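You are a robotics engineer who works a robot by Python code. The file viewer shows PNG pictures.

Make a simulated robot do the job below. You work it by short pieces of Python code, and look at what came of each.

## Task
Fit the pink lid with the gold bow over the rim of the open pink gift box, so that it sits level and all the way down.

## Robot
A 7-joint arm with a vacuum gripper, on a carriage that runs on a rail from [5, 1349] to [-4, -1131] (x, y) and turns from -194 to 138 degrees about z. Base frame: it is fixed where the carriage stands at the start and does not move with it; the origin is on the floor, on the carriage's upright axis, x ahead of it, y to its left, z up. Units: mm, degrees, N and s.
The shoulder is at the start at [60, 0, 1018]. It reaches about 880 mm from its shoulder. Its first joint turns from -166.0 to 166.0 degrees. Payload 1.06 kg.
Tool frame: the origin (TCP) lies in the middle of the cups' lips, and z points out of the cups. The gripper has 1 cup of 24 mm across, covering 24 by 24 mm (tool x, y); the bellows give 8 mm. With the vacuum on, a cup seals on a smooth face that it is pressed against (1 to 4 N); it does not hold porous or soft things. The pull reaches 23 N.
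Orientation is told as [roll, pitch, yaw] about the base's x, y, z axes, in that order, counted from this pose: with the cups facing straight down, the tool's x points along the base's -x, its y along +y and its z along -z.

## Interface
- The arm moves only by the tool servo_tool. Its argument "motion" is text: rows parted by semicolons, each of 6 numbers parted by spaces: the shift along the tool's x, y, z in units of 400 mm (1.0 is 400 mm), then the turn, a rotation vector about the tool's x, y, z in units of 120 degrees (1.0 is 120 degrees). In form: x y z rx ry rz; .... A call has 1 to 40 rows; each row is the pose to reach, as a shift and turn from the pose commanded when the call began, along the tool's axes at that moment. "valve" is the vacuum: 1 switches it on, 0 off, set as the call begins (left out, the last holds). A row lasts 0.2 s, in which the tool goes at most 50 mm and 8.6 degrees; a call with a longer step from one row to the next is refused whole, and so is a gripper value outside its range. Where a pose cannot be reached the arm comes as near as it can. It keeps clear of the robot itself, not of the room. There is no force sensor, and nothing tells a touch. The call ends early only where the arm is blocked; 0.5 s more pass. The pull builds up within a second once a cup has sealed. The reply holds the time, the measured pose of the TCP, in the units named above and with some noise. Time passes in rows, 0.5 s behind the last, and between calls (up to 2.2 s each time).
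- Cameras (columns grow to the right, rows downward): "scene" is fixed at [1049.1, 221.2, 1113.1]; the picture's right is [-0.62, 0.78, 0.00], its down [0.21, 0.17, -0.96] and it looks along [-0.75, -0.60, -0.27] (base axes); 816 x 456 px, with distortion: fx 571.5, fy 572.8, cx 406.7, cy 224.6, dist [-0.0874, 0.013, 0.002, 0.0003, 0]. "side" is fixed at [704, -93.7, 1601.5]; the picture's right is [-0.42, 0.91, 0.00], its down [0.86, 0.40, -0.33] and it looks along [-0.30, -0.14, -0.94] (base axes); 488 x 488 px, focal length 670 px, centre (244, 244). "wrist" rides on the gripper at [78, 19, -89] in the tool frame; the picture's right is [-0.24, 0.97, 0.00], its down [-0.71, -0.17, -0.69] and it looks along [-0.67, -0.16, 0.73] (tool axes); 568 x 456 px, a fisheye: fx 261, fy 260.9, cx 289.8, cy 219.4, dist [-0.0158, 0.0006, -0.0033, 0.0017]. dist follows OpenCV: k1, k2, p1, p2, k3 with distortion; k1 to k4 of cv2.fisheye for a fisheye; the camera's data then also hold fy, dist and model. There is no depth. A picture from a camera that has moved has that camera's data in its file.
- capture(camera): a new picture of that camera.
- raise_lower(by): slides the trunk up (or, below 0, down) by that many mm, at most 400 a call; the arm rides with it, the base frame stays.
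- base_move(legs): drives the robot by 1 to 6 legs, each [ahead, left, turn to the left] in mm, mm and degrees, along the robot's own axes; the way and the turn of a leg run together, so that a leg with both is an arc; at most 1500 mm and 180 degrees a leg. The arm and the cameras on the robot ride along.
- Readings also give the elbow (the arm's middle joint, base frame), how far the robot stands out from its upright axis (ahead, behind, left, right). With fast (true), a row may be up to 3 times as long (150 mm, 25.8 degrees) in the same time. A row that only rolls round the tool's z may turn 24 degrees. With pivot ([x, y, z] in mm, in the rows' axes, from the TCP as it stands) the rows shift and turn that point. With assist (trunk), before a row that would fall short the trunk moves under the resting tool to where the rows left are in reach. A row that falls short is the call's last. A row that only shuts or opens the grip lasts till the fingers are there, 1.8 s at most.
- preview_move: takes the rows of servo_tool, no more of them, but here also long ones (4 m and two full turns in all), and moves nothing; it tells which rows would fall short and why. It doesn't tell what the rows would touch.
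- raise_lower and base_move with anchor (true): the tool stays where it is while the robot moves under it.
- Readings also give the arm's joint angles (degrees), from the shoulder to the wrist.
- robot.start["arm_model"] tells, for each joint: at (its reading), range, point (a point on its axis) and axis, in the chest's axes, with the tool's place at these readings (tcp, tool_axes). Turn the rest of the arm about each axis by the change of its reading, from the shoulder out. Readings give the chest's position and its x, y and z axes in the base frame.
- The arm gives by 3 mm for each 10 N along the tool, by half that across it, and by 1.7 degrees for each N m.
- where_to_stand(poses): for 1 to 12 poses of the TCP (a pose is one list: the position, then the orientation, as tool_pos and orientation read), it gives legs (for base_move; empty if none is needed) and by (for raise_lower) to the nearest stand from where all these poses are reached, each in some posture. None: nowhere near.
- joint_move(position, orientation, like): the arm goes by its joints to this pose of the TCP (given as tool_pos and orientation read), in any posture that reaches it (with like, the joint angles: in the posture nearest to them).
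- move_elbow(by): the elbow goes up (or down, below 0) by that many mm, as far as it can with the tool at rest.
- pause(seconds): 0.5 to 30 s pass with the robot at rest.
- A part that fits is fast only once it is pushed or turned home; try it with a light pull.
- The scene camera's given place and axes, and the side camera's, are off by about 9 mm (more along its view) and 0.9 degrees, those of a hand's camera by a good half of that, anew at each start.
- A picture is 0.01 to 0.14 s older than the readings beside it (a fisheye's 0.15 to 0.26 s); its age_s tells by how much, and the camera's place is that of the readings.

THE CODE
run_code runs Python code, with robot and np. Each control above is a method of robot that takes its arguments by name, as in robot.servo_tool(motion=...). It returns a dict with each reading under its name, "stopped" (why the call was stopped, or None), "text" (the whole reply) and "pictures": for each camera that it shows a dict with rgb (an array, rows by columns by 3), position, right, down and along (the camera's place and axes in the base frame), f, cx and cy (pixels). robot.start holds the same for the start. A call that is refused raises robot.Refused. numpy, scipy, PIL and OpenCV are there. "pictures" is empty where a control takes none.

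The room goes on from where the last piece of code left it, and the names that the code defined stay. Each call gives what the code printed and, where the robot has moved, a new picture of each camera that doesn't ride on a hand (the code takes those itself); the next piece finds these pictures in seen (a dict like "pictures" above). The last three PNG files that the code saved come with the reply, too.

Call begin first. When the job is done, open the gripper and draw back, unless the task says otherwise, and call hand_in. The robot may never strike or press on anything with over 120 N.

Request:
begin()

```text
The code runs in /workdir/runs/start0.
clock: 0.0
tool_pos: [341.2, -349.5, 988.5]
orientation: [0.1, 0.0, 0.0]
joint angles: [50.5, 16.1, -0.9, 103.3, 0.3, 60.5, -51.5]
elbow: [142.0, -98.8, 1324.0]
trunk travel left (down, up): [-425.0, 165.0]
robot x, y, heading: [2.1, -2.5, -0.0]
stands out: [395.0, 223.0, 1559.0, 1342.0]
chest position: [-0.1, 1.0, 1018.4]
chest axes: [[1.0, 0.0, 0.0], [0.0, 1.0, 0.0], [0.0, 0.0, 1.0]]
at 0 s; pictures: scene, side
```

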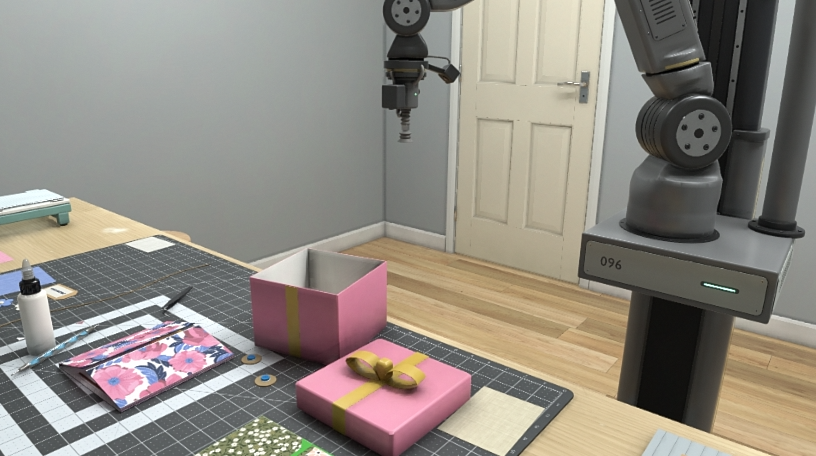

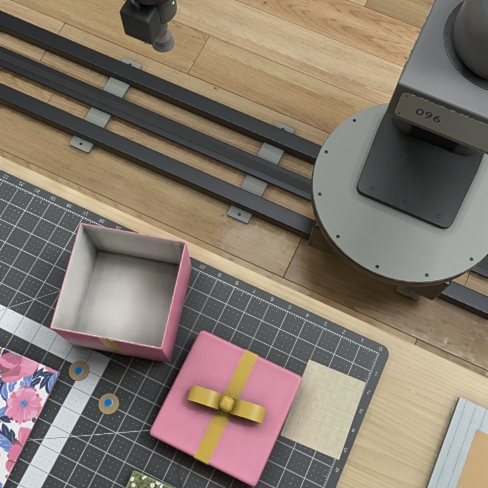

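```python
import numpy as np, cv2
from PIL import Image
s=robot.start
for k,v in s.items():
    if k!='pictures': print(k,':',v)
for k,v in s['pictures'].items():
    print(k,{a:b for a,b in v.items() if a!='rgb'})
w=robot.capture(camera='wrist')
print(w['text'])
for k,v in w['pictures'].items():
    print(k,{a:b for a,b in v.items() if a!='rgb'})
Image.fromarray(w['pictures']['wrist']['rgb']).resize((1136,912),Image.LANCZOS).save('w.png')
Image.fromarray(s['pictures']['scene']['rgb'][220:456,220:500]).resize((1120,944),Image.LANCZOS).save('a.png')
Image.fromarray(s['pictures']['side']['rgb'][200:488,30:320]).resize((1160,1152),Image.LANCZOS).save('b.png')
```

```text
stopped : None
text : clock: 0.0
tool_pos: [341.2, -349.5, 988.5]
orientation: [0.1, 0.0, 0.0]
joint angles: [50.5, 16.1, -0.9, 103.3, 0.3, 60.5, -51.5]
elbow: [142.0, -98.8, 1324.0]
trunk travel left (down, up): [-425.0, 165.0]
robot x, y, heading: [2.1, -2.5, -0.0]
stands out: [395.0, 223.0, 1559.0, 1342.0]
chest position: [-0.1, 1.0, 1018.4]
chest axes: [[1.0, 0.0, 0.0], [0.0, 1.0, 0.0], [0.0, 0.0, 1.0]]
clock : 0.0
tool_pos : [341.2, -349.5, 988.5]
orientation : [0.1, 0.0, 0.0]
joint angles : [50.5, 16.1, -0.9, 103.3, 0.3, 60.5, -51.5]
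elbow : [142.0, -98.8, 1324.0]
trunk travel left (down, up) : [-425.0, 165.0]
robot x, y, heading : [2.1, -2.5, -0.0]
stands out : [395.0, 223.0, 1559.0, 1342.0]
chest position : [-0.1, 1.0, 1018.4]
chest axes : [[1.0, 0.0, 0.0], [0.0, 1.0, 0.0], [0.0, 0.0, 1.0]]
arm_model : {'at': [50.55, 16.15, -0.88, 103.33, 0.27, 60.53, -51.53], 'range': [[-164.0, 164.0], [-84.0, 118.0], [-147.0, 147.0], [2.0, 147.0], [-164.0, 164.0], [-115.0, 115.0], [-172.0, 172.0]], 'point': [[60.0, 0.0, -163.7], [60.0, 0.0, 0.0], [77.6, -21.3, 95.5], [140.7, -98.9, 308.0], [212.4, -188.9, 285.5], [340.4, -350.1, 169.2], [340.4, -350.1, 99.2]], 'axis': [[0.0, 0.0, -1.0], [0.7722, 0.6354, 0.0], [0.1767, -0.2147, 0.9606], [0.7815, 0.6239, -0.0043], [0.5415, -0.6816, -0.492], [0.7829, 0.6221, -0.0001], [-0.0001, -0.0001, -1.0]], 'slides': [False, False, False, False, False, False, False], 'tcp': [340.4, -350.1, -28.8], 'tool_axes': [[-1.0, 0.0, 0.0001], [0.0, 1.0, -0.0001], [-0.0001, -0.0001, -1.0]]}
scene {'position': array([1049.1,  221.2, 1113.1]), 'right': array([-0.6248,  0.7808,  0.    ]), 'down': array([ 0.2111,  0.169 , -0.9627]), 'along': array([-0.7517, -0.6015, -0.2704]), 'f': 571.5, 'cx': 406.7, 'cy': 224.6, 'fy': 572.8, 'dist': array([-0.0874,  0.013 ,  0.002 ,  0.0003,  0.    ]), 'model': 'radial', 'age_s': 0.051}
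wrist {'position': array([ 262.2, -329.9, 1078.4]), 'right': array([ 2.358e-01,  9.718e-01, -7.000e-04]), 'down': array([ 0.7087, -0.1715,  0.6844]), 'along': array([ 0.6649, -0.1619, -0.7291]), 'f': 261.0, 'cx': 289.8, 'cy': 219.4, 'fy': 260.9, 'dist': array([-0.0158,  0.0006, -0.0033,  0.0017]), 'model': 'fisheye', 'age_s': 0.197}
side {'position': array([ 704. ,  -93.7, 1601.5]), 'right': array([-0.4225,  0.9064,  0.    ]), 'down': array([ 0.8554,  0.3987, -0.3307]), 'along': array([-0.2997, -0.1397, -0.9437]), 'f': 670.4, 'cx': 244.0, 'cy': 244.0, 'age_s': 0.026}
taken
wrist {'position': array([ 262.2, -329.9, 1078.4]), 'right': array([ 2.358e-01,  9.718e-01, -7.000e-04]), 'down': array([ 0.7087, -0.1715,  0.6844]), 'along': array([ 0.6649, -0.1619, -0.7291]), 'f': 261.0, 'cx': 289.8, 'cy': 219.4, 'fy': 260.9, 'dist': array([-0.0158,  0.0006, -0.0033,  0.0017]), 'model': 'fisheye', 'age_s': 0.197}
at 0 s; pictures: w.png, a.png, b.png
```

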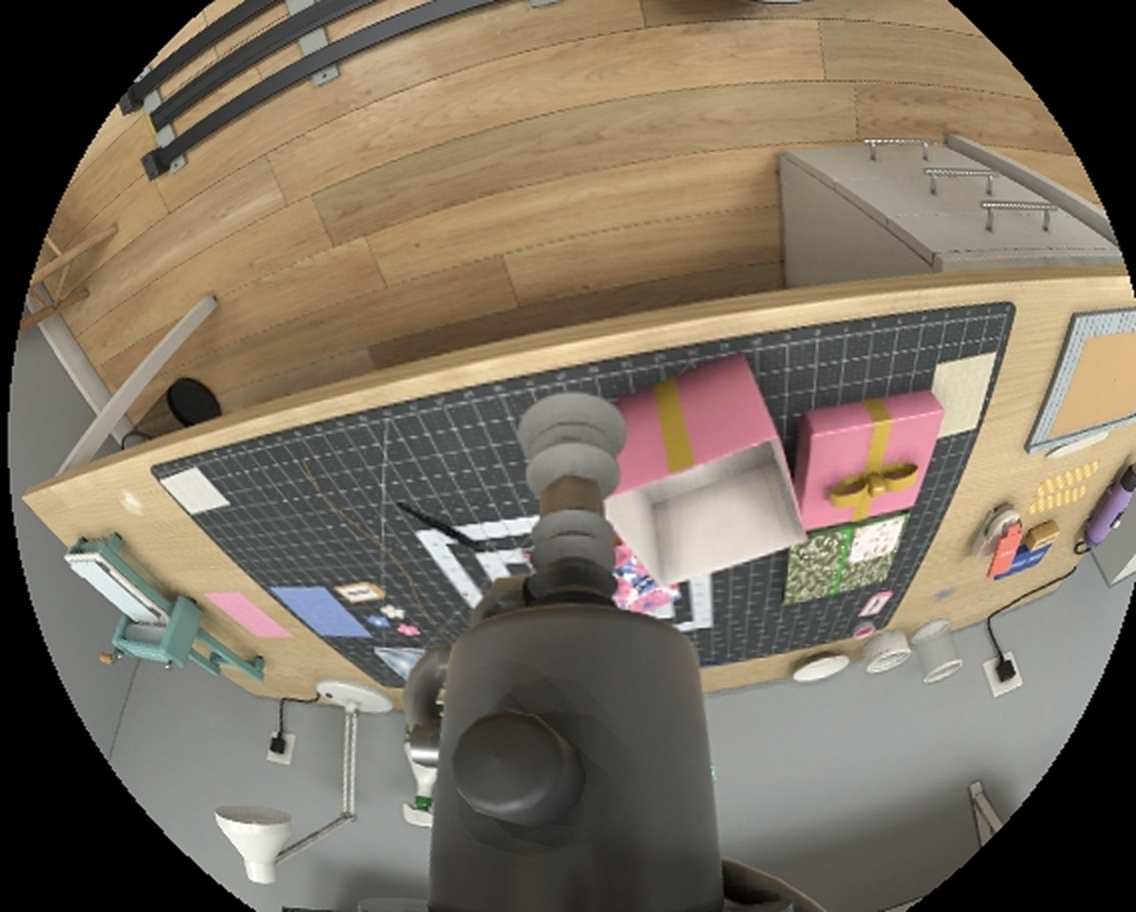

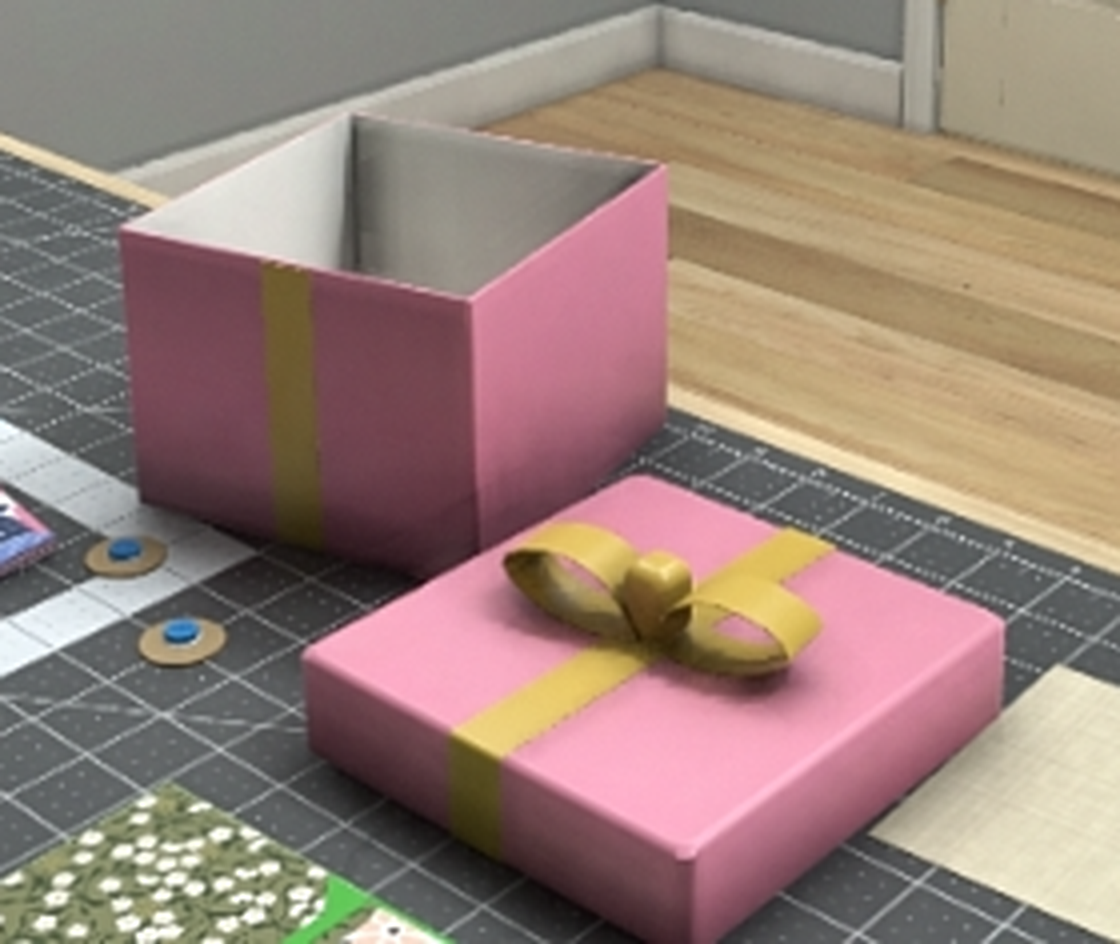

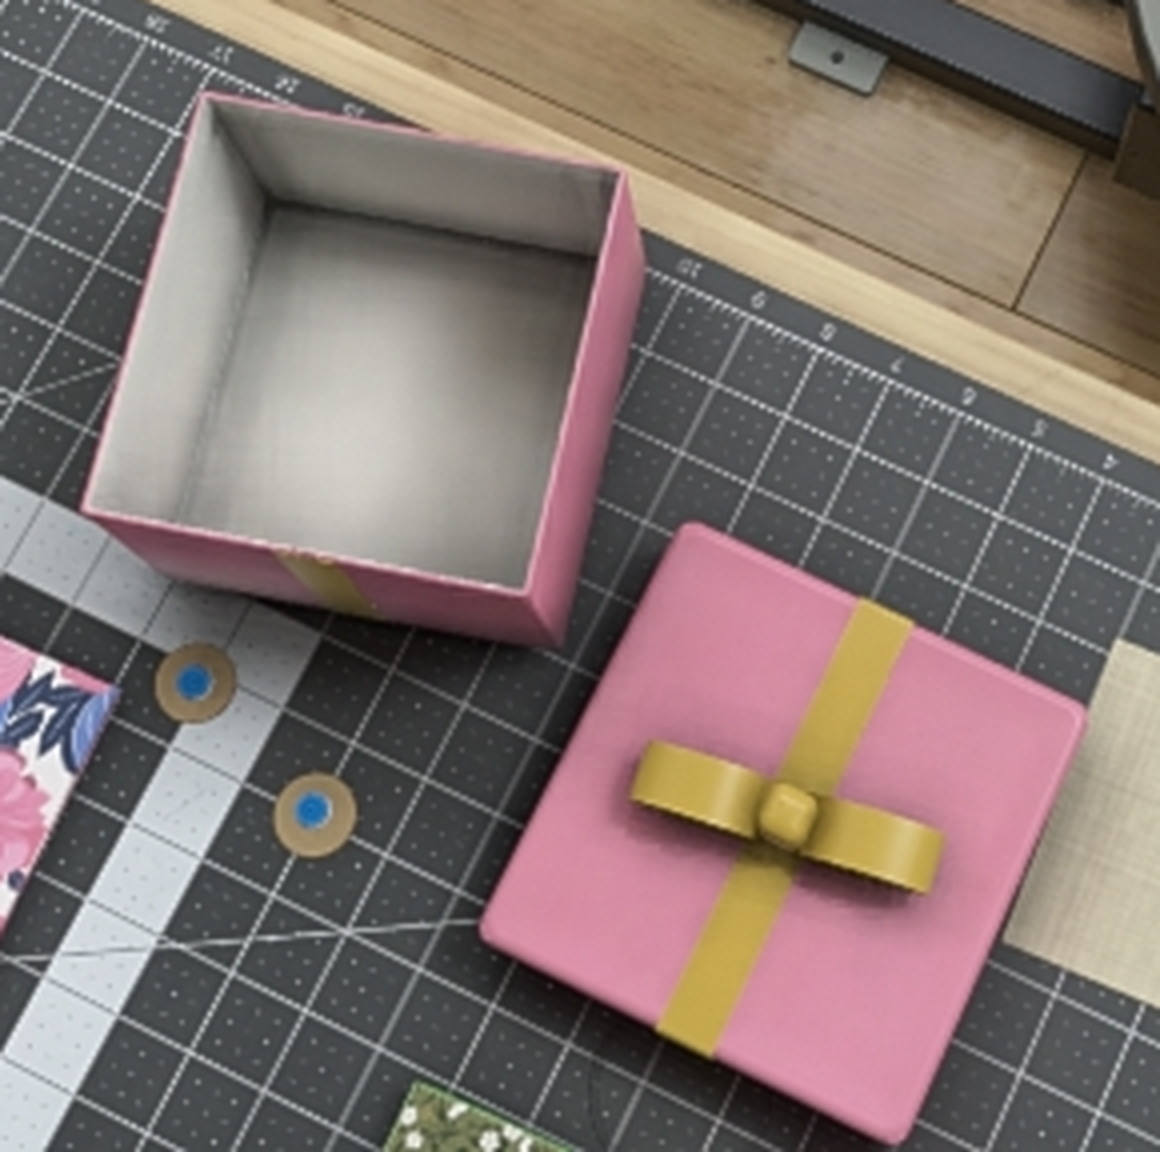

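```python
from scipy.spatial.transform import Rotation as Rot
from scipy.optimize import least_squares
np.set_printoptions(precision=2,suppress=True,linewidth=160)
def camR(c):
    M=np.stack([c['right'],c['down'],c['along']],1)
    u,_,vt=np.linalg.svd(M); return u@vt
def ray(c,uv):
    uv=np.array(uv,float).reshape(-1,1,2)
    K=np.array([[c['f'],0,c['cx']],[0,c.get('fy',c['f']),c['cy']],[0,0,1]])
    m=c.get('model')
    if m=='fisheye':
        x=(uv[:,0,0]-c['cx'])/c['f']; y=(uv[:,0,1]-c['cy'])/c['fy']
        rd=np.hypot(x,y); th=rd.copy(); k=c['dist']
        for i in range(20):
            th=rd/(1+k[0]*th**2+k[1]*th**4+k[2]*th**6+k[3]*th**8)
        d=np.stack([np.sin(th)*x/np.maximum(rd,1e-9),np.sin(th)*y/np.maximum(rd,1e-9),np.cos(th)],1)
    else:
        p=cv2.undistortPoints(uv,K,np.array(c['dist']) if m else None).reshape(-1,2)
        d=np.c_[p,np.ones(len(p))]; d/=np.linalg.norm(d,axis=1)[:,None]
    return d@camR(c).T
def proj(c,P):
    q=(np.array(P,float).reshape(-1,3)-c['position'])@camR(c)
    m=c.get('model'); fy=c.get('fy',c['f'])
    if m=='fisheye':
        r=np.hypot(q[:,0],q[:,1]); th=np.arctan2(r,q[:,2]); k=c['dist']
        rd=th*(1+k[0]*th**2+k[1]*th**4+k[2]*th**6+k[3]*th**8)
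        x=q[:,0]/np.maximum(r,1e-9)*rd; y=q[:,1]/np.maximum(r,1e-9)*rd
    else:
        x=q[:,0]/q[:,2]; y=q[:,1]/q[:,2]
        if m:
            k1,k2,p1,p2,k3=c['dist']; r2=x*x+y*y; f=1+k1*r2+k2*r2**2+k3*r2**3
            x,y=x*f+2*p1*x*y+p2*(r2+2*x*x), y*f+p1*(r2+2*y*y)+2*p2*x*y
    return np.stack([c['f']*x+c['cx'],fy*y+c['cy']],1)
def tri(obs):
    A=np.zeros((3,3));b=np.zeros(3)
    for c,uv in obs:
        d=ray(c,uv)[0];M=np.eye(3)-np.outer(d,d);A+=M;b+=M@c['position']
    P=np.linalg.solve(A,b)
    return P,[float(np.linalg.norm(proj(c,P)[0]-uv)) for c,uv in obs]
def onz(c,uv,z):
    d=ray(c,uv); return c['position']+d*((z-c['position'][2])/d[:,2])[:,None]
sc0=s['pictures']['scene'];sd0=s['pictures']['side'];w0=w['pictures']['wrist']
za=lambda p:np.array([220,220])+(np.array(p)+.5)/4-.5
zb=lambda p:np.array([30,200])+(np.array(p)+.5)/4-.5
box=[];lid=[]
for a,b in [((121,230),(84,512)),((471,300),(529,596)),((667,163),(625,172)),((353,113),(203,94))]:
    P,e=tri([(sc0,za(a)),(sd0,zb(b))]);box.append(P);print('box',P,e)
for a,b in [((303,655),(480,935)),((688,858),(900,1145)),((1004,622),(1087,712)),((640,474),(688,520))]:
    P,e=tri([(sc0,za(a)),(sd0,zb(b))]);lid.append(P);print('lid',P,e)
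for Q in (box,lid):
    Q=np.array(Q);d=np.roll(Q,-1,0)-Q
    print(Q.mean(0),np.linalg.norm(d,axis=1),np.degrees(np.arctan2(d[:,1],d[:,0])))
print('button',tri([(sc0,za((181,640))),(sd0,zb((315,815)))]))
print('bow',tri([(sc0,za((658,565))),(sd0,zb((787,812)))]))
print(proj(w0,box)*2,proj(w0,lid)*2)
```

```text
box [ 647.96 -358.3   854.69] [2.2092091250214314, 2.542089114646196]
box [ 615.93 -233.36  853.22] [2.466315597791839, 2.604163364518158]
box [ 492.06 -264.54  854.96] [2.5358424208706274, 2.9422654520823204]
box [ 522.99 -389.42  855.56] [2.5408872354247203, 3.158637778275559]
lid [ 702.86 -213.62  783.52] [2.8303936592179766, 2.636122071072914]
lid [703.7  -77.14 782.11] [3.2525408928746677, 2.6513657719325128]
lid [567.89 -77.05 781.94] [2.8618132027752257, 2.6185099366203604]
lid [ 566.16 -212.55  783.86] [2.4448065403192016, 2.4814556292912884]
[ 569.74 -311.41  854.61] [128.99 127.74 128.66 128.78] [ 104.38 -165.87  -76.09   13.99]
[ 635.15 -145.09  782.86] [136.49 135.82 135.53 136.71] [ 89.65 179.96 -90.73  -0.45]
button (array([ 693.23, -280.44,  758.19]), [2.0310414697745354, 1.9819698065377678])
bow (array([ 634.85, -145.37,  805.27]), [2.767247458818619, 2.581933075600116])
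[[654.97 587.22]
 [802.14 539.14]
 [771.6  436.81]
 [585.33 502.67]] [[794.87 528.54]
 [910.61 501.93]
 [941.02 405.16]
 [807.08 431.11]]
at 0 s; pictures: none, as the robot has not moved
```

```python
R0=np.diag([-1.,1,-1])
def o2R(o): return Rot.from_euler('xyz',o,degrees=True).as_matrix()@R0
def R2o(R): return Rot.from_matrix(R@R0.T).as_euler('xyz',degrees=True)
cmd={'p':np.array(s['tool_pos'],float),'R':o2R([0,0,0])}
last=s
def rows_to(p,R,step=35,astep=6,p0=None,Rs=None):
    p0=cmd['p'] if p0 is None else p0; Rs=cmd['R'] if Rs is None else Rs
    dp=Rs.T@(np.array(p,float)-p0); rv=np.degrees(Rot.from_matrix(Rs.T@R).as_rotvec())
    n=int(max(1,np.ceil(np.linalg.norm(dp)/step),np.ceil(np.linalg.norm(rv)/astep)))
    assert n<=40,n
    return '; '.join(' '.join('%.6f'%v for v in np.r_[dp*t/400,rv*t/120]) for t in np.arange(1,n+1)/n)
def go(p,o=None,step=35,astep=6,valve=None,quiet=False):
    global last
    R=cmd['R'] if o is None else (o2R(o) if np.ndim(o)==1 else o)
    kw={} if valve is None else {'valve':valve}
    r=robot.servo_tool(motion=rows_to(p,R,step,astep),**kw)
    cmd['p']=np.array(p,float);cmd['R']=R;last=r
    if not quiet or r['stopped']: print('cmd',cmd['p'],R2o(R),'meas',r['tool_pos'],r['orientation'],'stopped',r['stopped'])
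    return r
shots=[]
def shot(name=None,cams=('wrist',),wait=0.5):
    r=robot.pause(seconds=wait)
    d={'p':np.array(r['tool_pos']),'o':np.array(r['orientation']),'cp':cmd['p'].copy(),'cR':cmd['R'].copy(),'q':np.array(r['joint angles']),'name':name,'r':r}
    for c in cams: d[c]=robot.capture(camera=c)['pictures'][c]
    shots.append(d); return d
def big(c,fn,k=2): Image.fromarray(c['rgb']).resize((c['rgb'].shape[1]*k,c['rgb'].shape[0]*k),Image.LANCZOS).save(fn)
print(robot.preview_move(motion=rows_to([560,-250,960],o2R([0,0,0])))['text'])
r=go([560,-250,960],[0,0,0]);print(r['text'])
d=shot('a',('wrist','scene','side'));big(d['wrist'],'w.png')
print(d['p'],d['o'],d['wrist']['position'])
```

```text
every row is in reach
cmd [ 560. -250.  960.] [0. 0. 0.] meas [559.2, -250.8, 960.4] [0.1, 0.1, -0.1] stopped None
clock: 1.9
tool_pos: [559.2, -250.8, 960.4]
orientation: [0.1, 0.1, -0.1]
joint angles: [29.2, 36.3, 3.9, 77.5, -2.6, 66.4, -25.0]
elbow: [257.7, -108.9, 1264.2]
joints allow a turn about the tool's z of: [230.0, -170.0]
trunk travel left (down, up): [-425.0, 165.0]
robot x, y, heading: [2.1, -2.5, -0.0]
stands out: [611.0, 223.0, 1559.0, 1342.0]
chest position: [-0.3, 1.0, 1018.4]
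chest axes: [[1.0, 0.0, 0.0002], [0.0, 1.0, 0.0001], [-0.0002, -0.0001, 1.0]]
[ 559.1 -250.9  960.4] [0.1 0.  0. ] [ 480.  -231.5 1048.5]
at 2 s; pictures: scene, side, w.png
```

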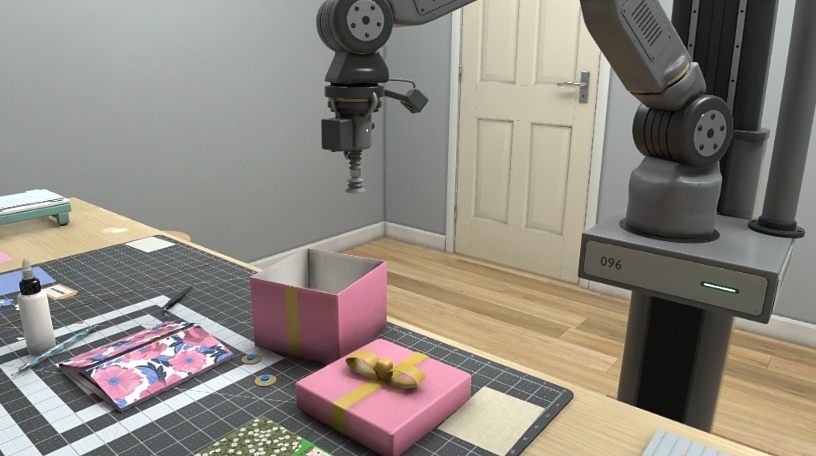

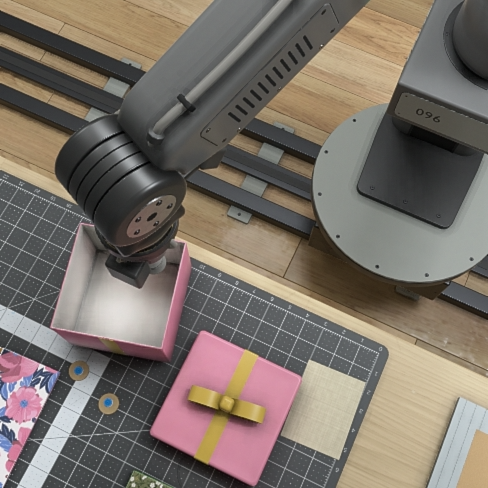

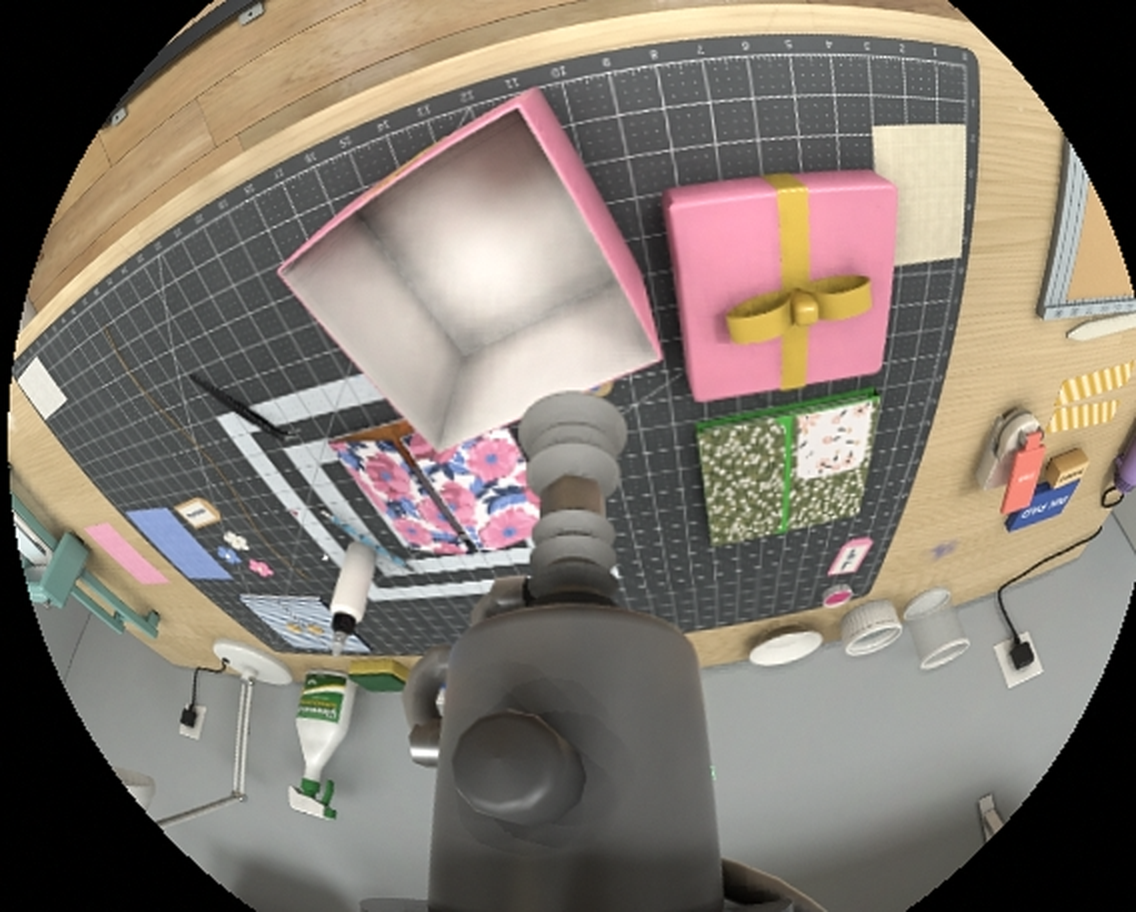

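```python
views=[([600,-310,900],[0,0,14]),([530,-330,900],[0,0,14]),([590,-270,910],[0,0,60]),([570,-240,910],[0,0,104]),([620,-130,900],[0,0,80]),([660,-150,880],[0,0,0]),([590,-160,870],[0,0,0]),([640,-190,900],[0,0,-60]),([600,-330,920],[0,0,-76]),([620,-280,940],[0,0,-20])]
for i,(p,o) in enumerate(views):
    pv=robot.preview_move(motion=rows_to(p,o2R(o)))['text']
    if 'every row' not in pv: print(i,pv);continue
    r=go(p,o)
    if r['stopped']: break
    d=shot('v%d'%i,('wrist','scene','side'))
ims=[d['wrist']['rgb'] for d in shots[1:]]
while len(ims)%3: ims.append(np.zeros_like(ims[0]))
Image.fromarray(np.vstack([np.hstack(ims[i:i+3]) for i in range(0,len(ims),3)])).save('m.png')
```

```text
cmd [ 600. -310.  900.] [ 0.  0. 14.] meas [596.5, -309.7, 901.6] [0.0, 0.2, 14.2] stopped None
cmd [ 530. -330.  900.] [ 0.  0. 14.] meas [529.2, -331.0, 900.5] [-0.1, 0.1, 14.1] stopped None
cmd [ 590. -270.  910.] [ 0.  0. 60.] meas [588.7, -270.7, 910.0] [-0.2, 0.0, 60.2] stopped None
cmd [ 570. -240.  910.] [  0.   0. 104.] meas [568.0, -242.2, 911.4] [-0.2, 0.1, 103.9] stopped None
cmd [ 620. -130.  900.] [ 0.  0. 80.] meas [618.2, -130.0, 900.7] [0.0, 0.2, 79.7] stopped None
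cmd [ 660. -150.  880.] [0. 0. 0.] meas [659.4, -149.6, 881.1] [0.0, 0.2, 0.0] stopped None
cmd [ 590. -160.  870.] [0. 0. 0.] meas [590.3, -160.2, 871.9] [0.0, 0.2, 0.1] stopped None
cmd [ 640. -190.  900.] [  0.   0. -60.] meas [639.3, -191.0, 902.3] [-0.1, 0.1, -59.9] stopped None
cmd [ 600. -330.  920.] [  0.   0. -76.] meas [599.2, -330.1, 920.7] [0.3, 0.0, -75.6] stopped None
cmd [ 620. -280.  940.] [  0.   0. -20.] meas [618.4, -280.3, 941.3] [-0.3, -0.1, -19.8] stopped None
at 25 s; pictures: scene, side, m.png
```

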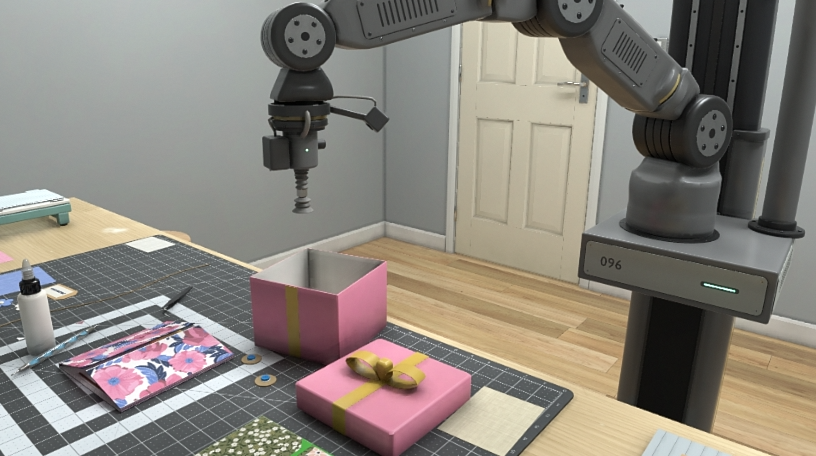

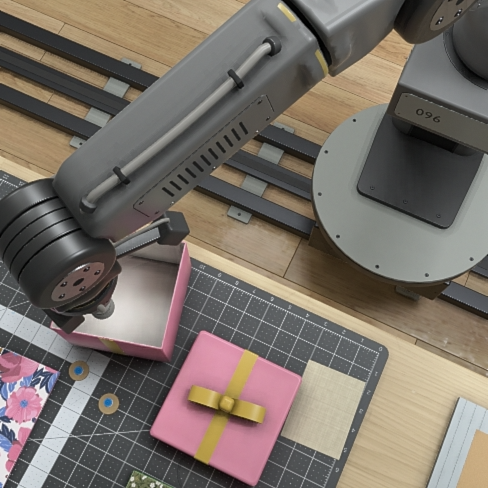

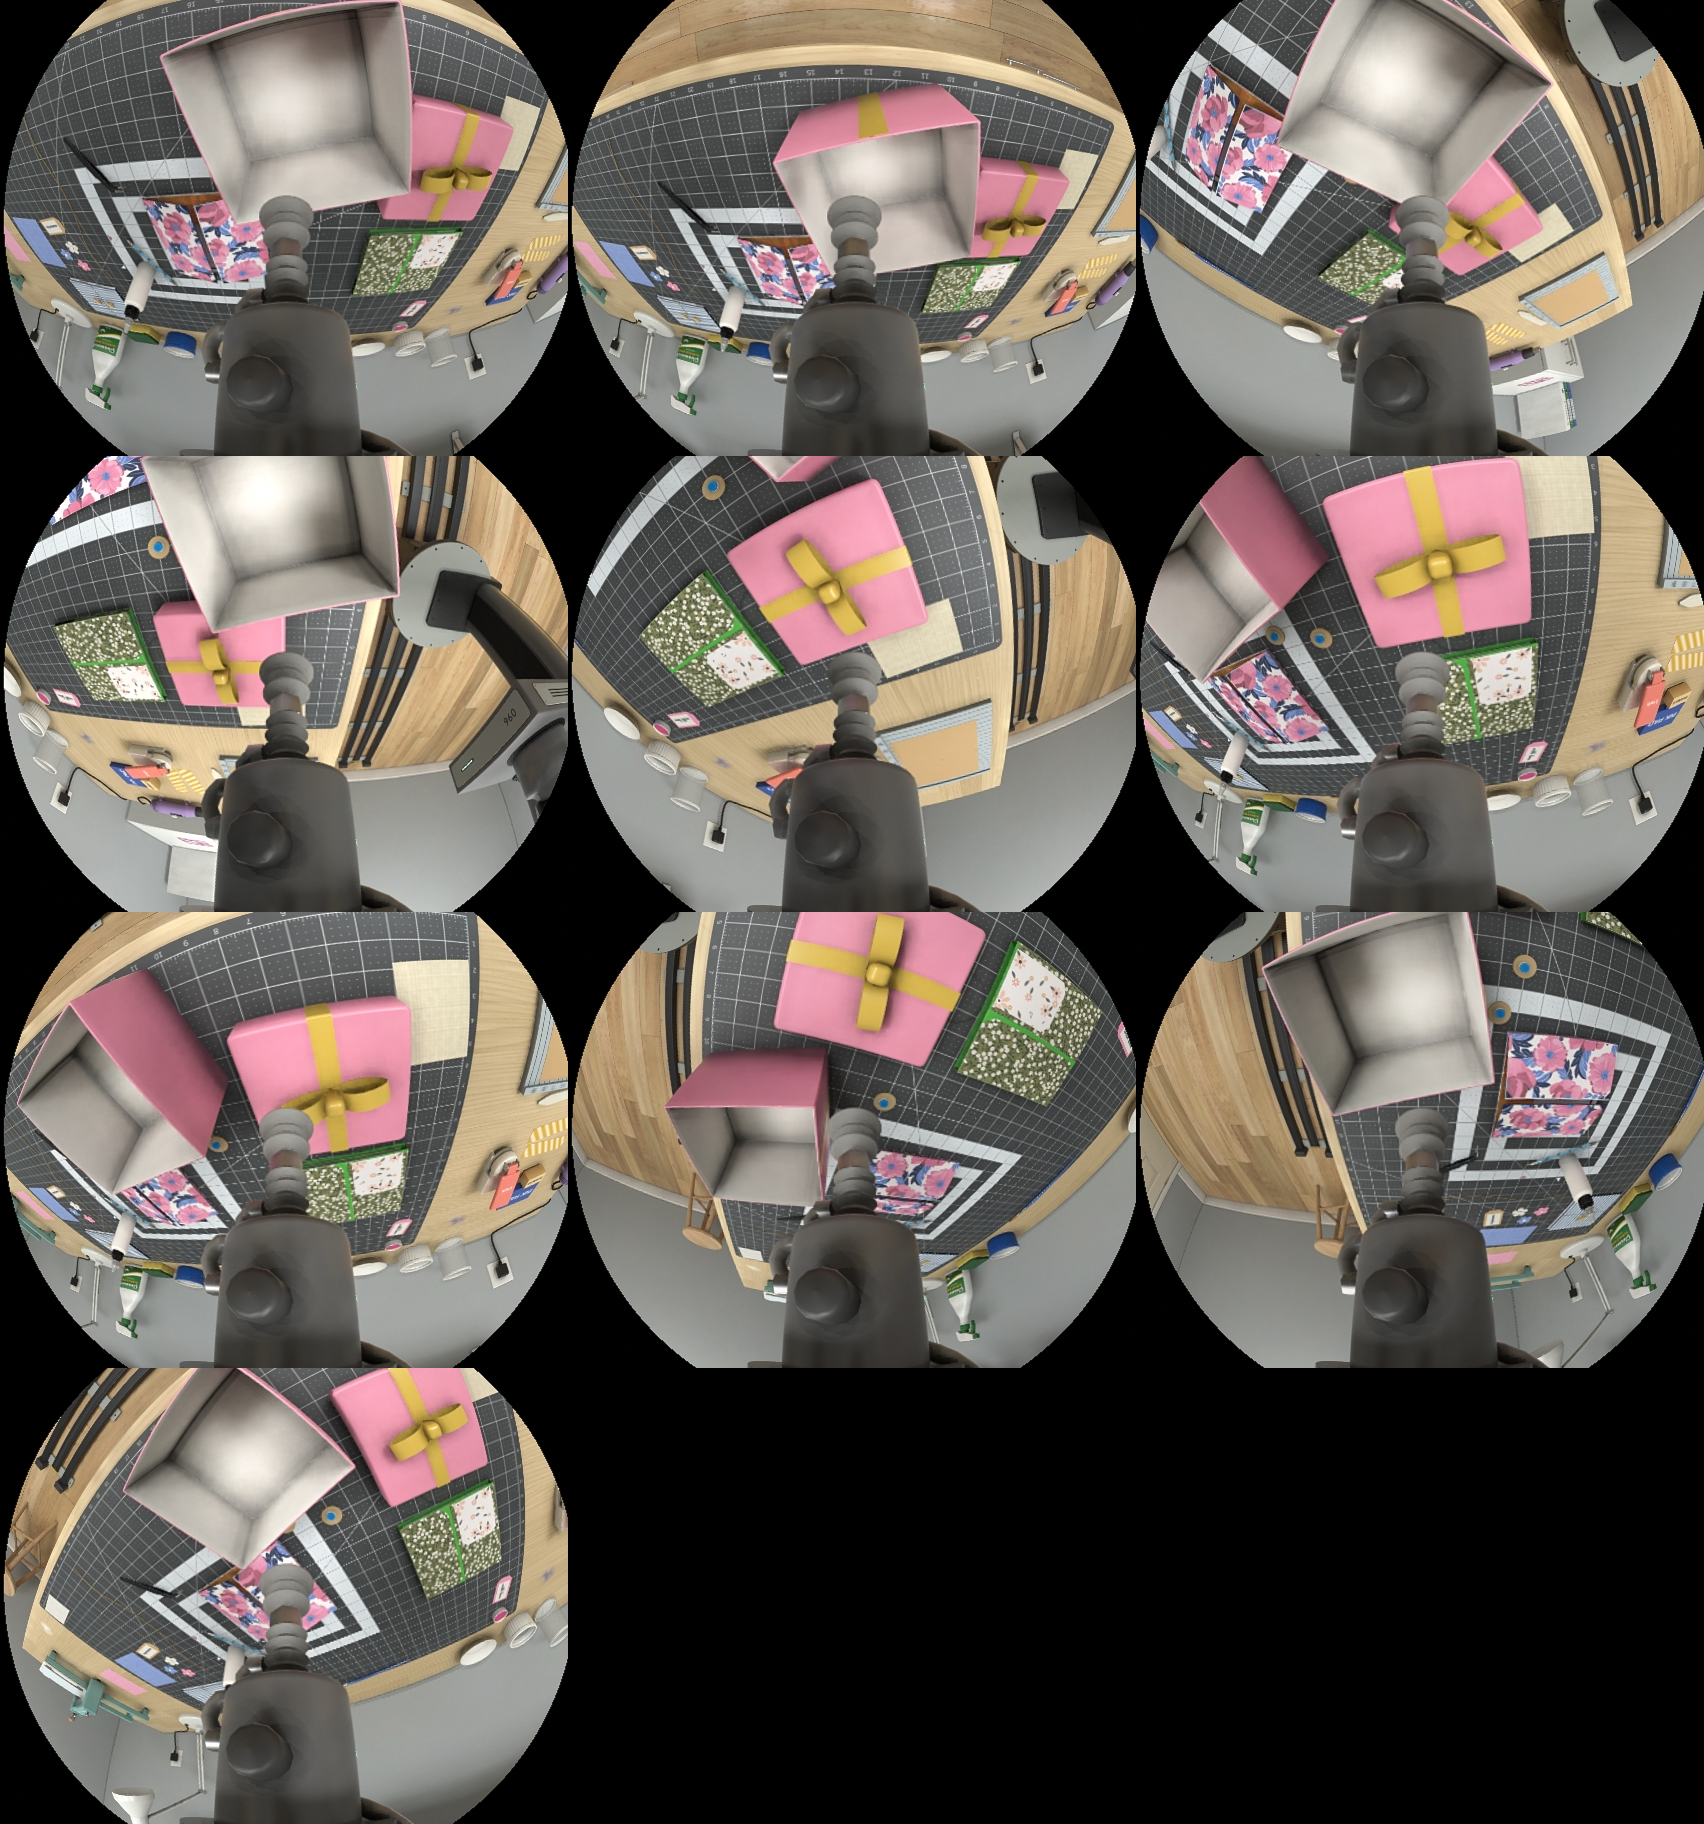

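```python
def rect(c,z,x0=420,x1=900,y0=-560,y1=40,res=1.0):
    xs=np.arange(x0,x1,res);ys=np.arange(y0,y1,res)
    X,Y=np.meshgrid(xs,ys,indexing='ij')
    uv=proj(c,np.c_[X.ravel(),Y.ravel(),np.full(X.size,z)]).reshape(*X.shape,2).astype(np.float32)
    return cv2.remap(c['rgb'],uv[...,0],uv[...,1],cv2.INTER_CUBIC)
ims=[rect(c,756) for c in [sc0,sd0]+[shots[i]['wrist'] for i in (0,1,5,6,7,8,9)]]
Image.fromarray(np.vstack([np.hstack(ims[i:i+3]) for i in range(0,len(ims),3)])).save('m.png')
for d in shots:
    c=d['wrist'];R=o2R(d['o'])
    print(d['name'],d['p']-d['cp'],d['o']-R2o(d['cR']),R.T@(c['position']-d['p']),np.degrees(Rot.from_matrix(R.T@camR(c)).as_rotvec()), d['cR'].T@(c['position']-d['cp']),np.degrees(Rot.from_matrix(d['cR'].T@camR(c)).as_rotvec()))
```

```text
a [-0.9 -0.9  0.4] [0.1 0.  0. ] [ 79.1   19.55 -88.07] [-30.57 -38.94  98.01] [ 80.   18.5 -88.5] [-30.64 -38.86  98.05]
v0 [-3.   0.   1.4] [-0.1  0.1  0.1] [ 76.1   18.51 -89.2 ] [-30.52 -39.    98.14] [ 78.88  19.26 -90.7 ] [-30.39 -38.98  98.02]
v1 [-0.6 -0.9  0.5] [-0.1  0.1  0.1] [ 79.88  21.11 -88.9 ] [-30.58 -38.9   98.14] [ 80.56  20.39 -89.5 ] [-30.45 -38.87  98.02]
v2 [-1.  -0.5  0.4] [-0.1 -0.1  0.2] [ 77.2   21.23 -87.87] [-30.62 -38.76  98.16] [ 78.36  21.73 -88.1 ] [-30.69 -38.84  97.92]
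v3 [-2.  -2.2  1.2] [-0.1  0.1 -0.2] [ 77.05  20.07 -87.8 ] [-30.56 -38.88  97.94] [ 78.47  22.97 -89.1 ] [-30.35 -38.96  98.11]
v4 [-1.8  0.   0.6] [ 0.   0.2 -0.2] [ 78.17  19.93 -89.03] [-30.58 -38.92  97.99] [ 78.1   21.97 -89.9 ] [-30.35 -38.85  98.21]
v5 [-0.8  0.4  1. ] [0.  0.2 0.1] [ 79.18  18.64 -89.32] [-30.6  -38.7   97.89] [ 79.7  18.9 -90.6] [-30.45 -38.52  97.83]
v6 [ 0.2 -0.2  2.3] [0.  0.2 0.1] [ 78.28  18.74 -88.23] [-30.61 -38.66  98.02] [ 77.8  18.4 -90.8] [-30.46 -38.48  97.96]
v7 [-0.7 -0.9  2.4] [0.1 0.1 0.1] [ 79.44  18.72 -88.23] [-30.41 -38.78  97.87] [ 78.88  17.37 -90.8 ] [-30.42 -38.59  97.84]
v8 [-0.7  0.1  0.9] [ 0.3 -0.1  0.4] [ 77.88  18.64 -88.14] [-30.6  -38.99  98.06] [ 78.42  16.98 -89.  ] [-31.01 -38.66  97.79]
v9 [-1.4 -0.5  1.2] [-0.3 -0.1  0.1] [ 79.17  18.88 -89.94] [-30.54 -38.65  98.05] [ 80.5   18.27 -90.9 ] [-30.45 -38.93  97.82]
at 25 s; pictures: m.png
```

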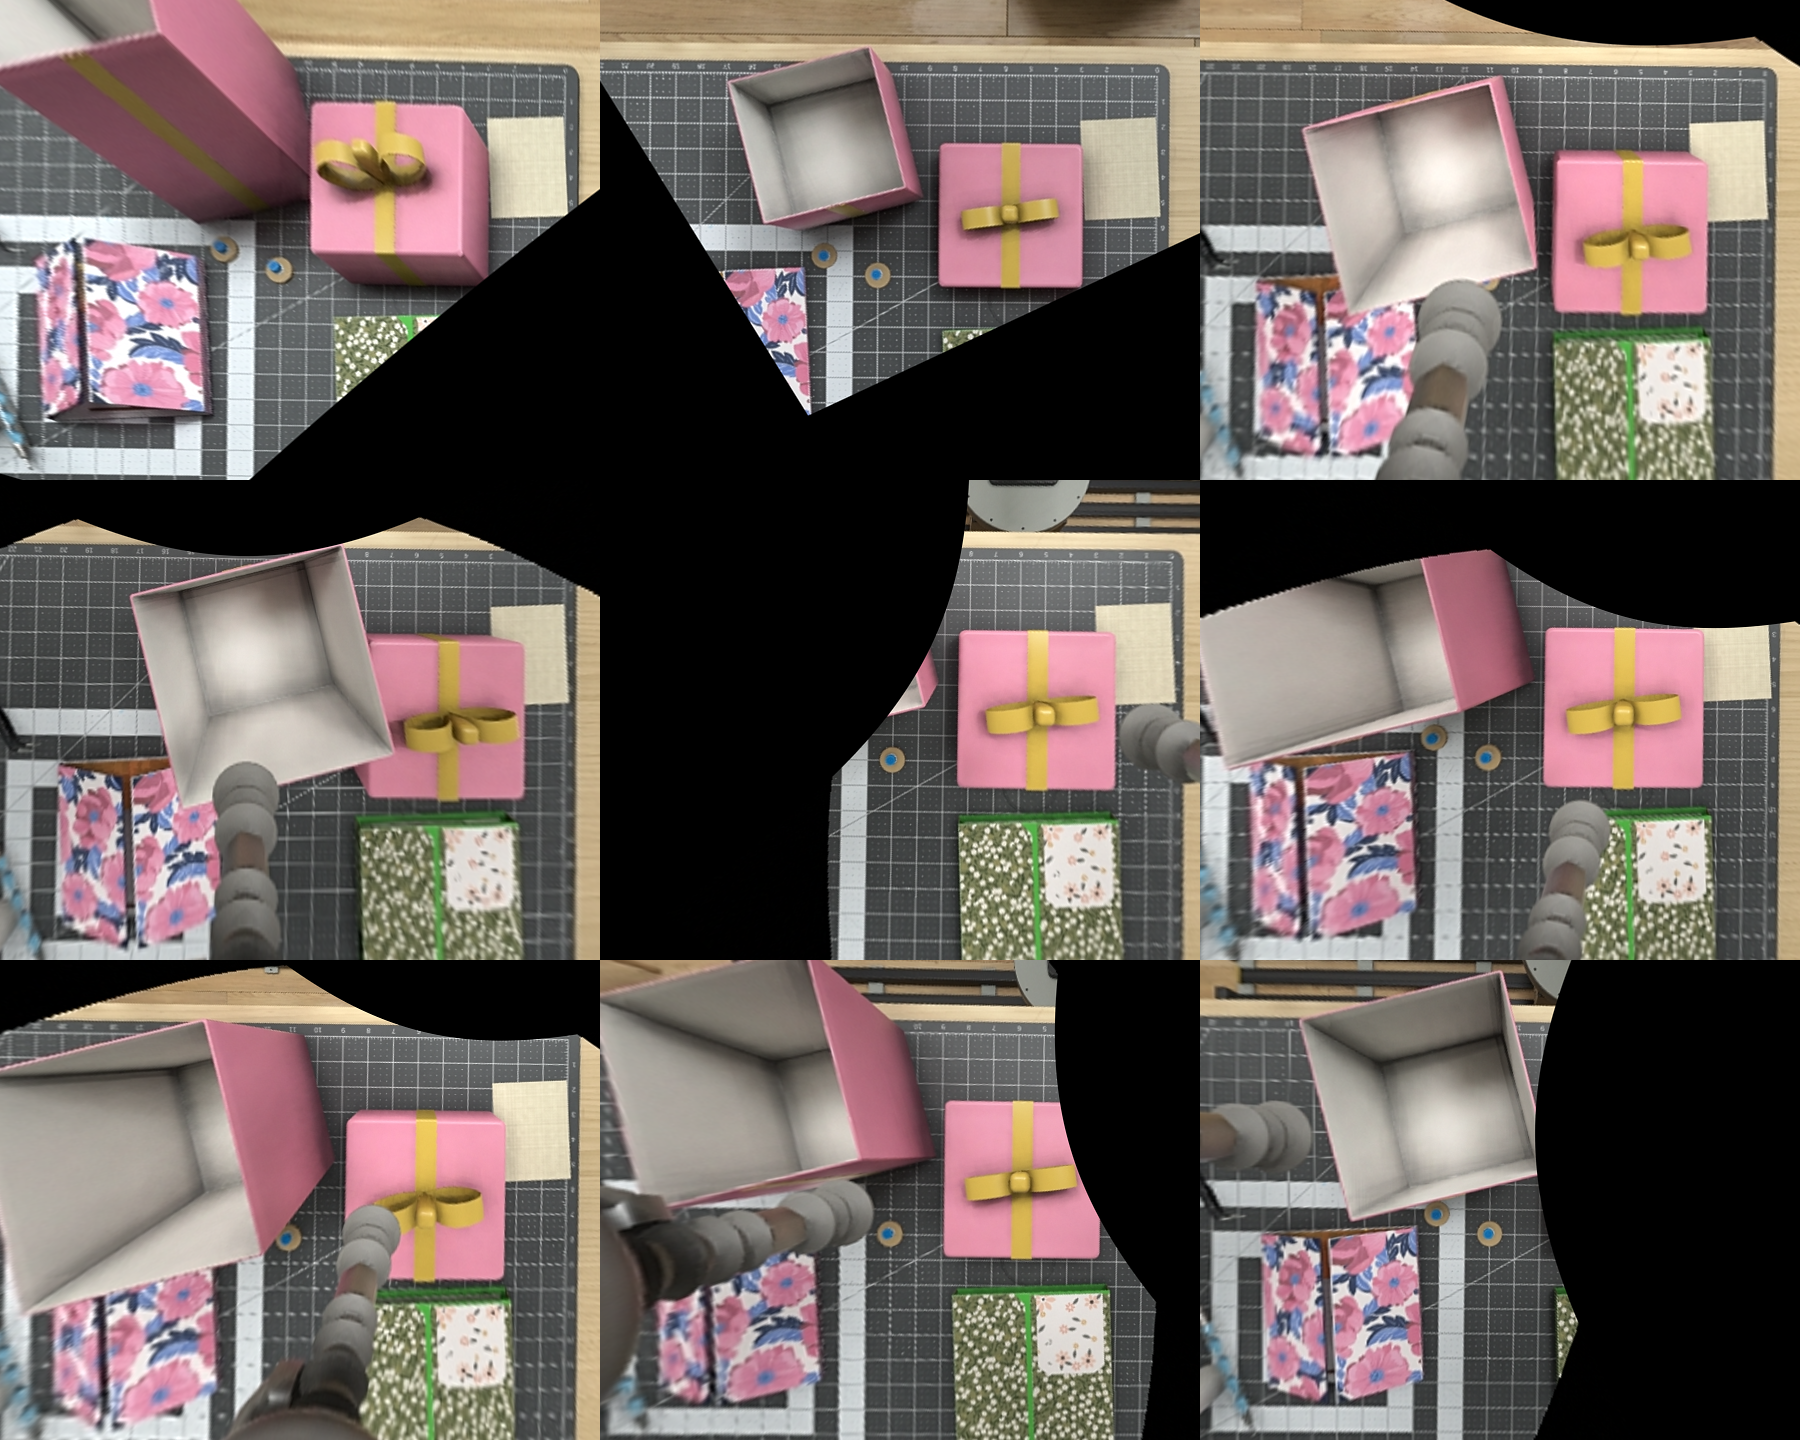

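```python
from scipy import ndimage as ndi
X0,X1,Y0,Y1,RES=470,930,-720,30,0.5
def crossings(c,z=756):
    im=rect(c,z,X0,X1,Y0,Y1,RES).astype(np.float32)
    g=im.mean(2); sat=im.max(2)-im.min(2)
    bad=(ndi.gaussian_filter(sat,2)>22)|(ndi.gaussian_filter(g,5)>150)|(g<12)
    bad=ndi.binary_dilation(bad,iterations=12)
    hx=-ndi.gaussian_filter(g,(2.2,9),order=(2,0)); hy=-ndi.gaussian_filter(g,(9,2.2),order=(0,2))
    S=np.sqrt(np.maximum(hx,0)*np.maximum(hy,0))
    S[bad]=0
    mx=(S==ndi.maximum_filter(S,31))&(S>0.55)
    pts=[]
    for i,j in zip(*np.nonzero(mx)):
        if i<14 or j<14 or i>=S.shape[0]-14 or j>=S.shape[1]-14: continue
        if bad[i-2:i+3,j-2:j+3].any(): continue
        a,b,cc=hx[i-1:i+2,j]; di=0.5*(a-cc)/(a-2*b+cc)
        a,b,cc=hy[i,j-1:j+2]; dj=0.5*(a-cc)/(a-2*b+cc)
        if abs(di)>1.2 or abs(dj)>1.2: continue
        pts.append((X0+(i+di)*RES,Y0+(j+dj)*RES,S[i,j]))
    return np.array(pts),im
import copy
allc=[('scene',sc0),('side',sd0)]+[(d['name'],d['wrist']) for d in shots]
det={};ims=[]
for n,c in allc:
    pts,im=crossings(c);det[n]=pts
    im=np.ascontiguousarray(im.clip(0,255).astype(np.uint8))
    for x,y,_ in pts: cv2.circle(im,(int((y-Y0)/RES),int((x-X0)/RES)),6,(255,0,0),-1)
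    ims.append(cv2.resize(im,None,fx=.45,fy=.45,interpolation=cv2.INTER_AREA))
    out=[]
    for ax in (0,1):
        sp=np.arange(24,27,0.02); f=[np.exp(2j*np.pi*(pts[:,ax]-(690,-250)[ax])/q).mean() for q in sp]; k=np.argmax(np.abs(f))
        out+= [sp[k],abs(f[k]),np.angle(f[k])/2/np.pi*sp[k]]
    print(n,len(pts),np.array(out))
ims=ims[:12]
Image.fromarray(np.vstack([np.hstack(ims[i:i+3]) for i in range(0,len(ims),3)])).save('m.png')
```

```text
scene 252 [26.46  0.28 -3.72 26.24  0.37 -4.83]
side 144 [25.28  0.54  6.   25.34  0.46 -7.  ]
a 325 [25.46  0.63  7.07 25.4   0.3   0.81]
v0 283 [25.54  0.44 11.04 25.4   0.42  1.55]
v1 265 [25.52  0.51  8.83 25.3   0.46  0.11]
v2 138 [ 25.28   0.49 -12.44  25.34   0.41   5.46]
v3 117 [25.28  0.54 12.56 25.5   0.46  5.64]
v4 139 [25.32  0.49 12.64 25.34  0.46  7.21]
v5 176 [25.48  0.58  7.16 25.82  0.34 -1.02]
v6 192 [25.46  0.55  6.86 25.56  0.29  1.61]
v7 158 [25.2   0.51  2.74 25.6   0.47  4.25]
v8 200 [25.22  0.61  0.19 25.26  0.38  3.67]
v9 324 [25.52  0.59  3.29 25.4   0.31 -0.5 ]
at 25 s; pictures: none, as the robot has not moved
```

```python
Image.fromarray(np.vstack([np.hstack(ims[i:i+3]) for i in range(0,len(ims),3)])).save('m2.png')
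for n in det: print(n,np.percentile(det[n][:,2],[10,30,50,70,90]))
```

```text
scene [0.65 0.91 1.11 1.42 2.89]
side [1.23 1.77 3.08 4.69 5.55]
a [0.68 1.   1.37 2.07 3.13]
v0 [0.65 1.   1.42 2.26 4.21]
v1 [0.69 0.99 1.59 2.47 4.05]
v2 [0.71 1.02 1.33 2.   3.82]
v3 [0.81 1.1  1.53 2.68 4.05]
v4 [0.88 1.24 1.78 3.47 4.69]
v5 [0.63 0.84 1.17 1.81 3.67]
v6 [0.64 0.92 1.28 2.06 4.51]
v7 [0.64 1.08 1.51 2.84 4.11]
v8 [0.65 0.87 1.14 1.53 3.23]
v9 [0.67 0.96 1.32 1.91 2.83]
at 25 s; pictures: none, as the robot has not moved
```

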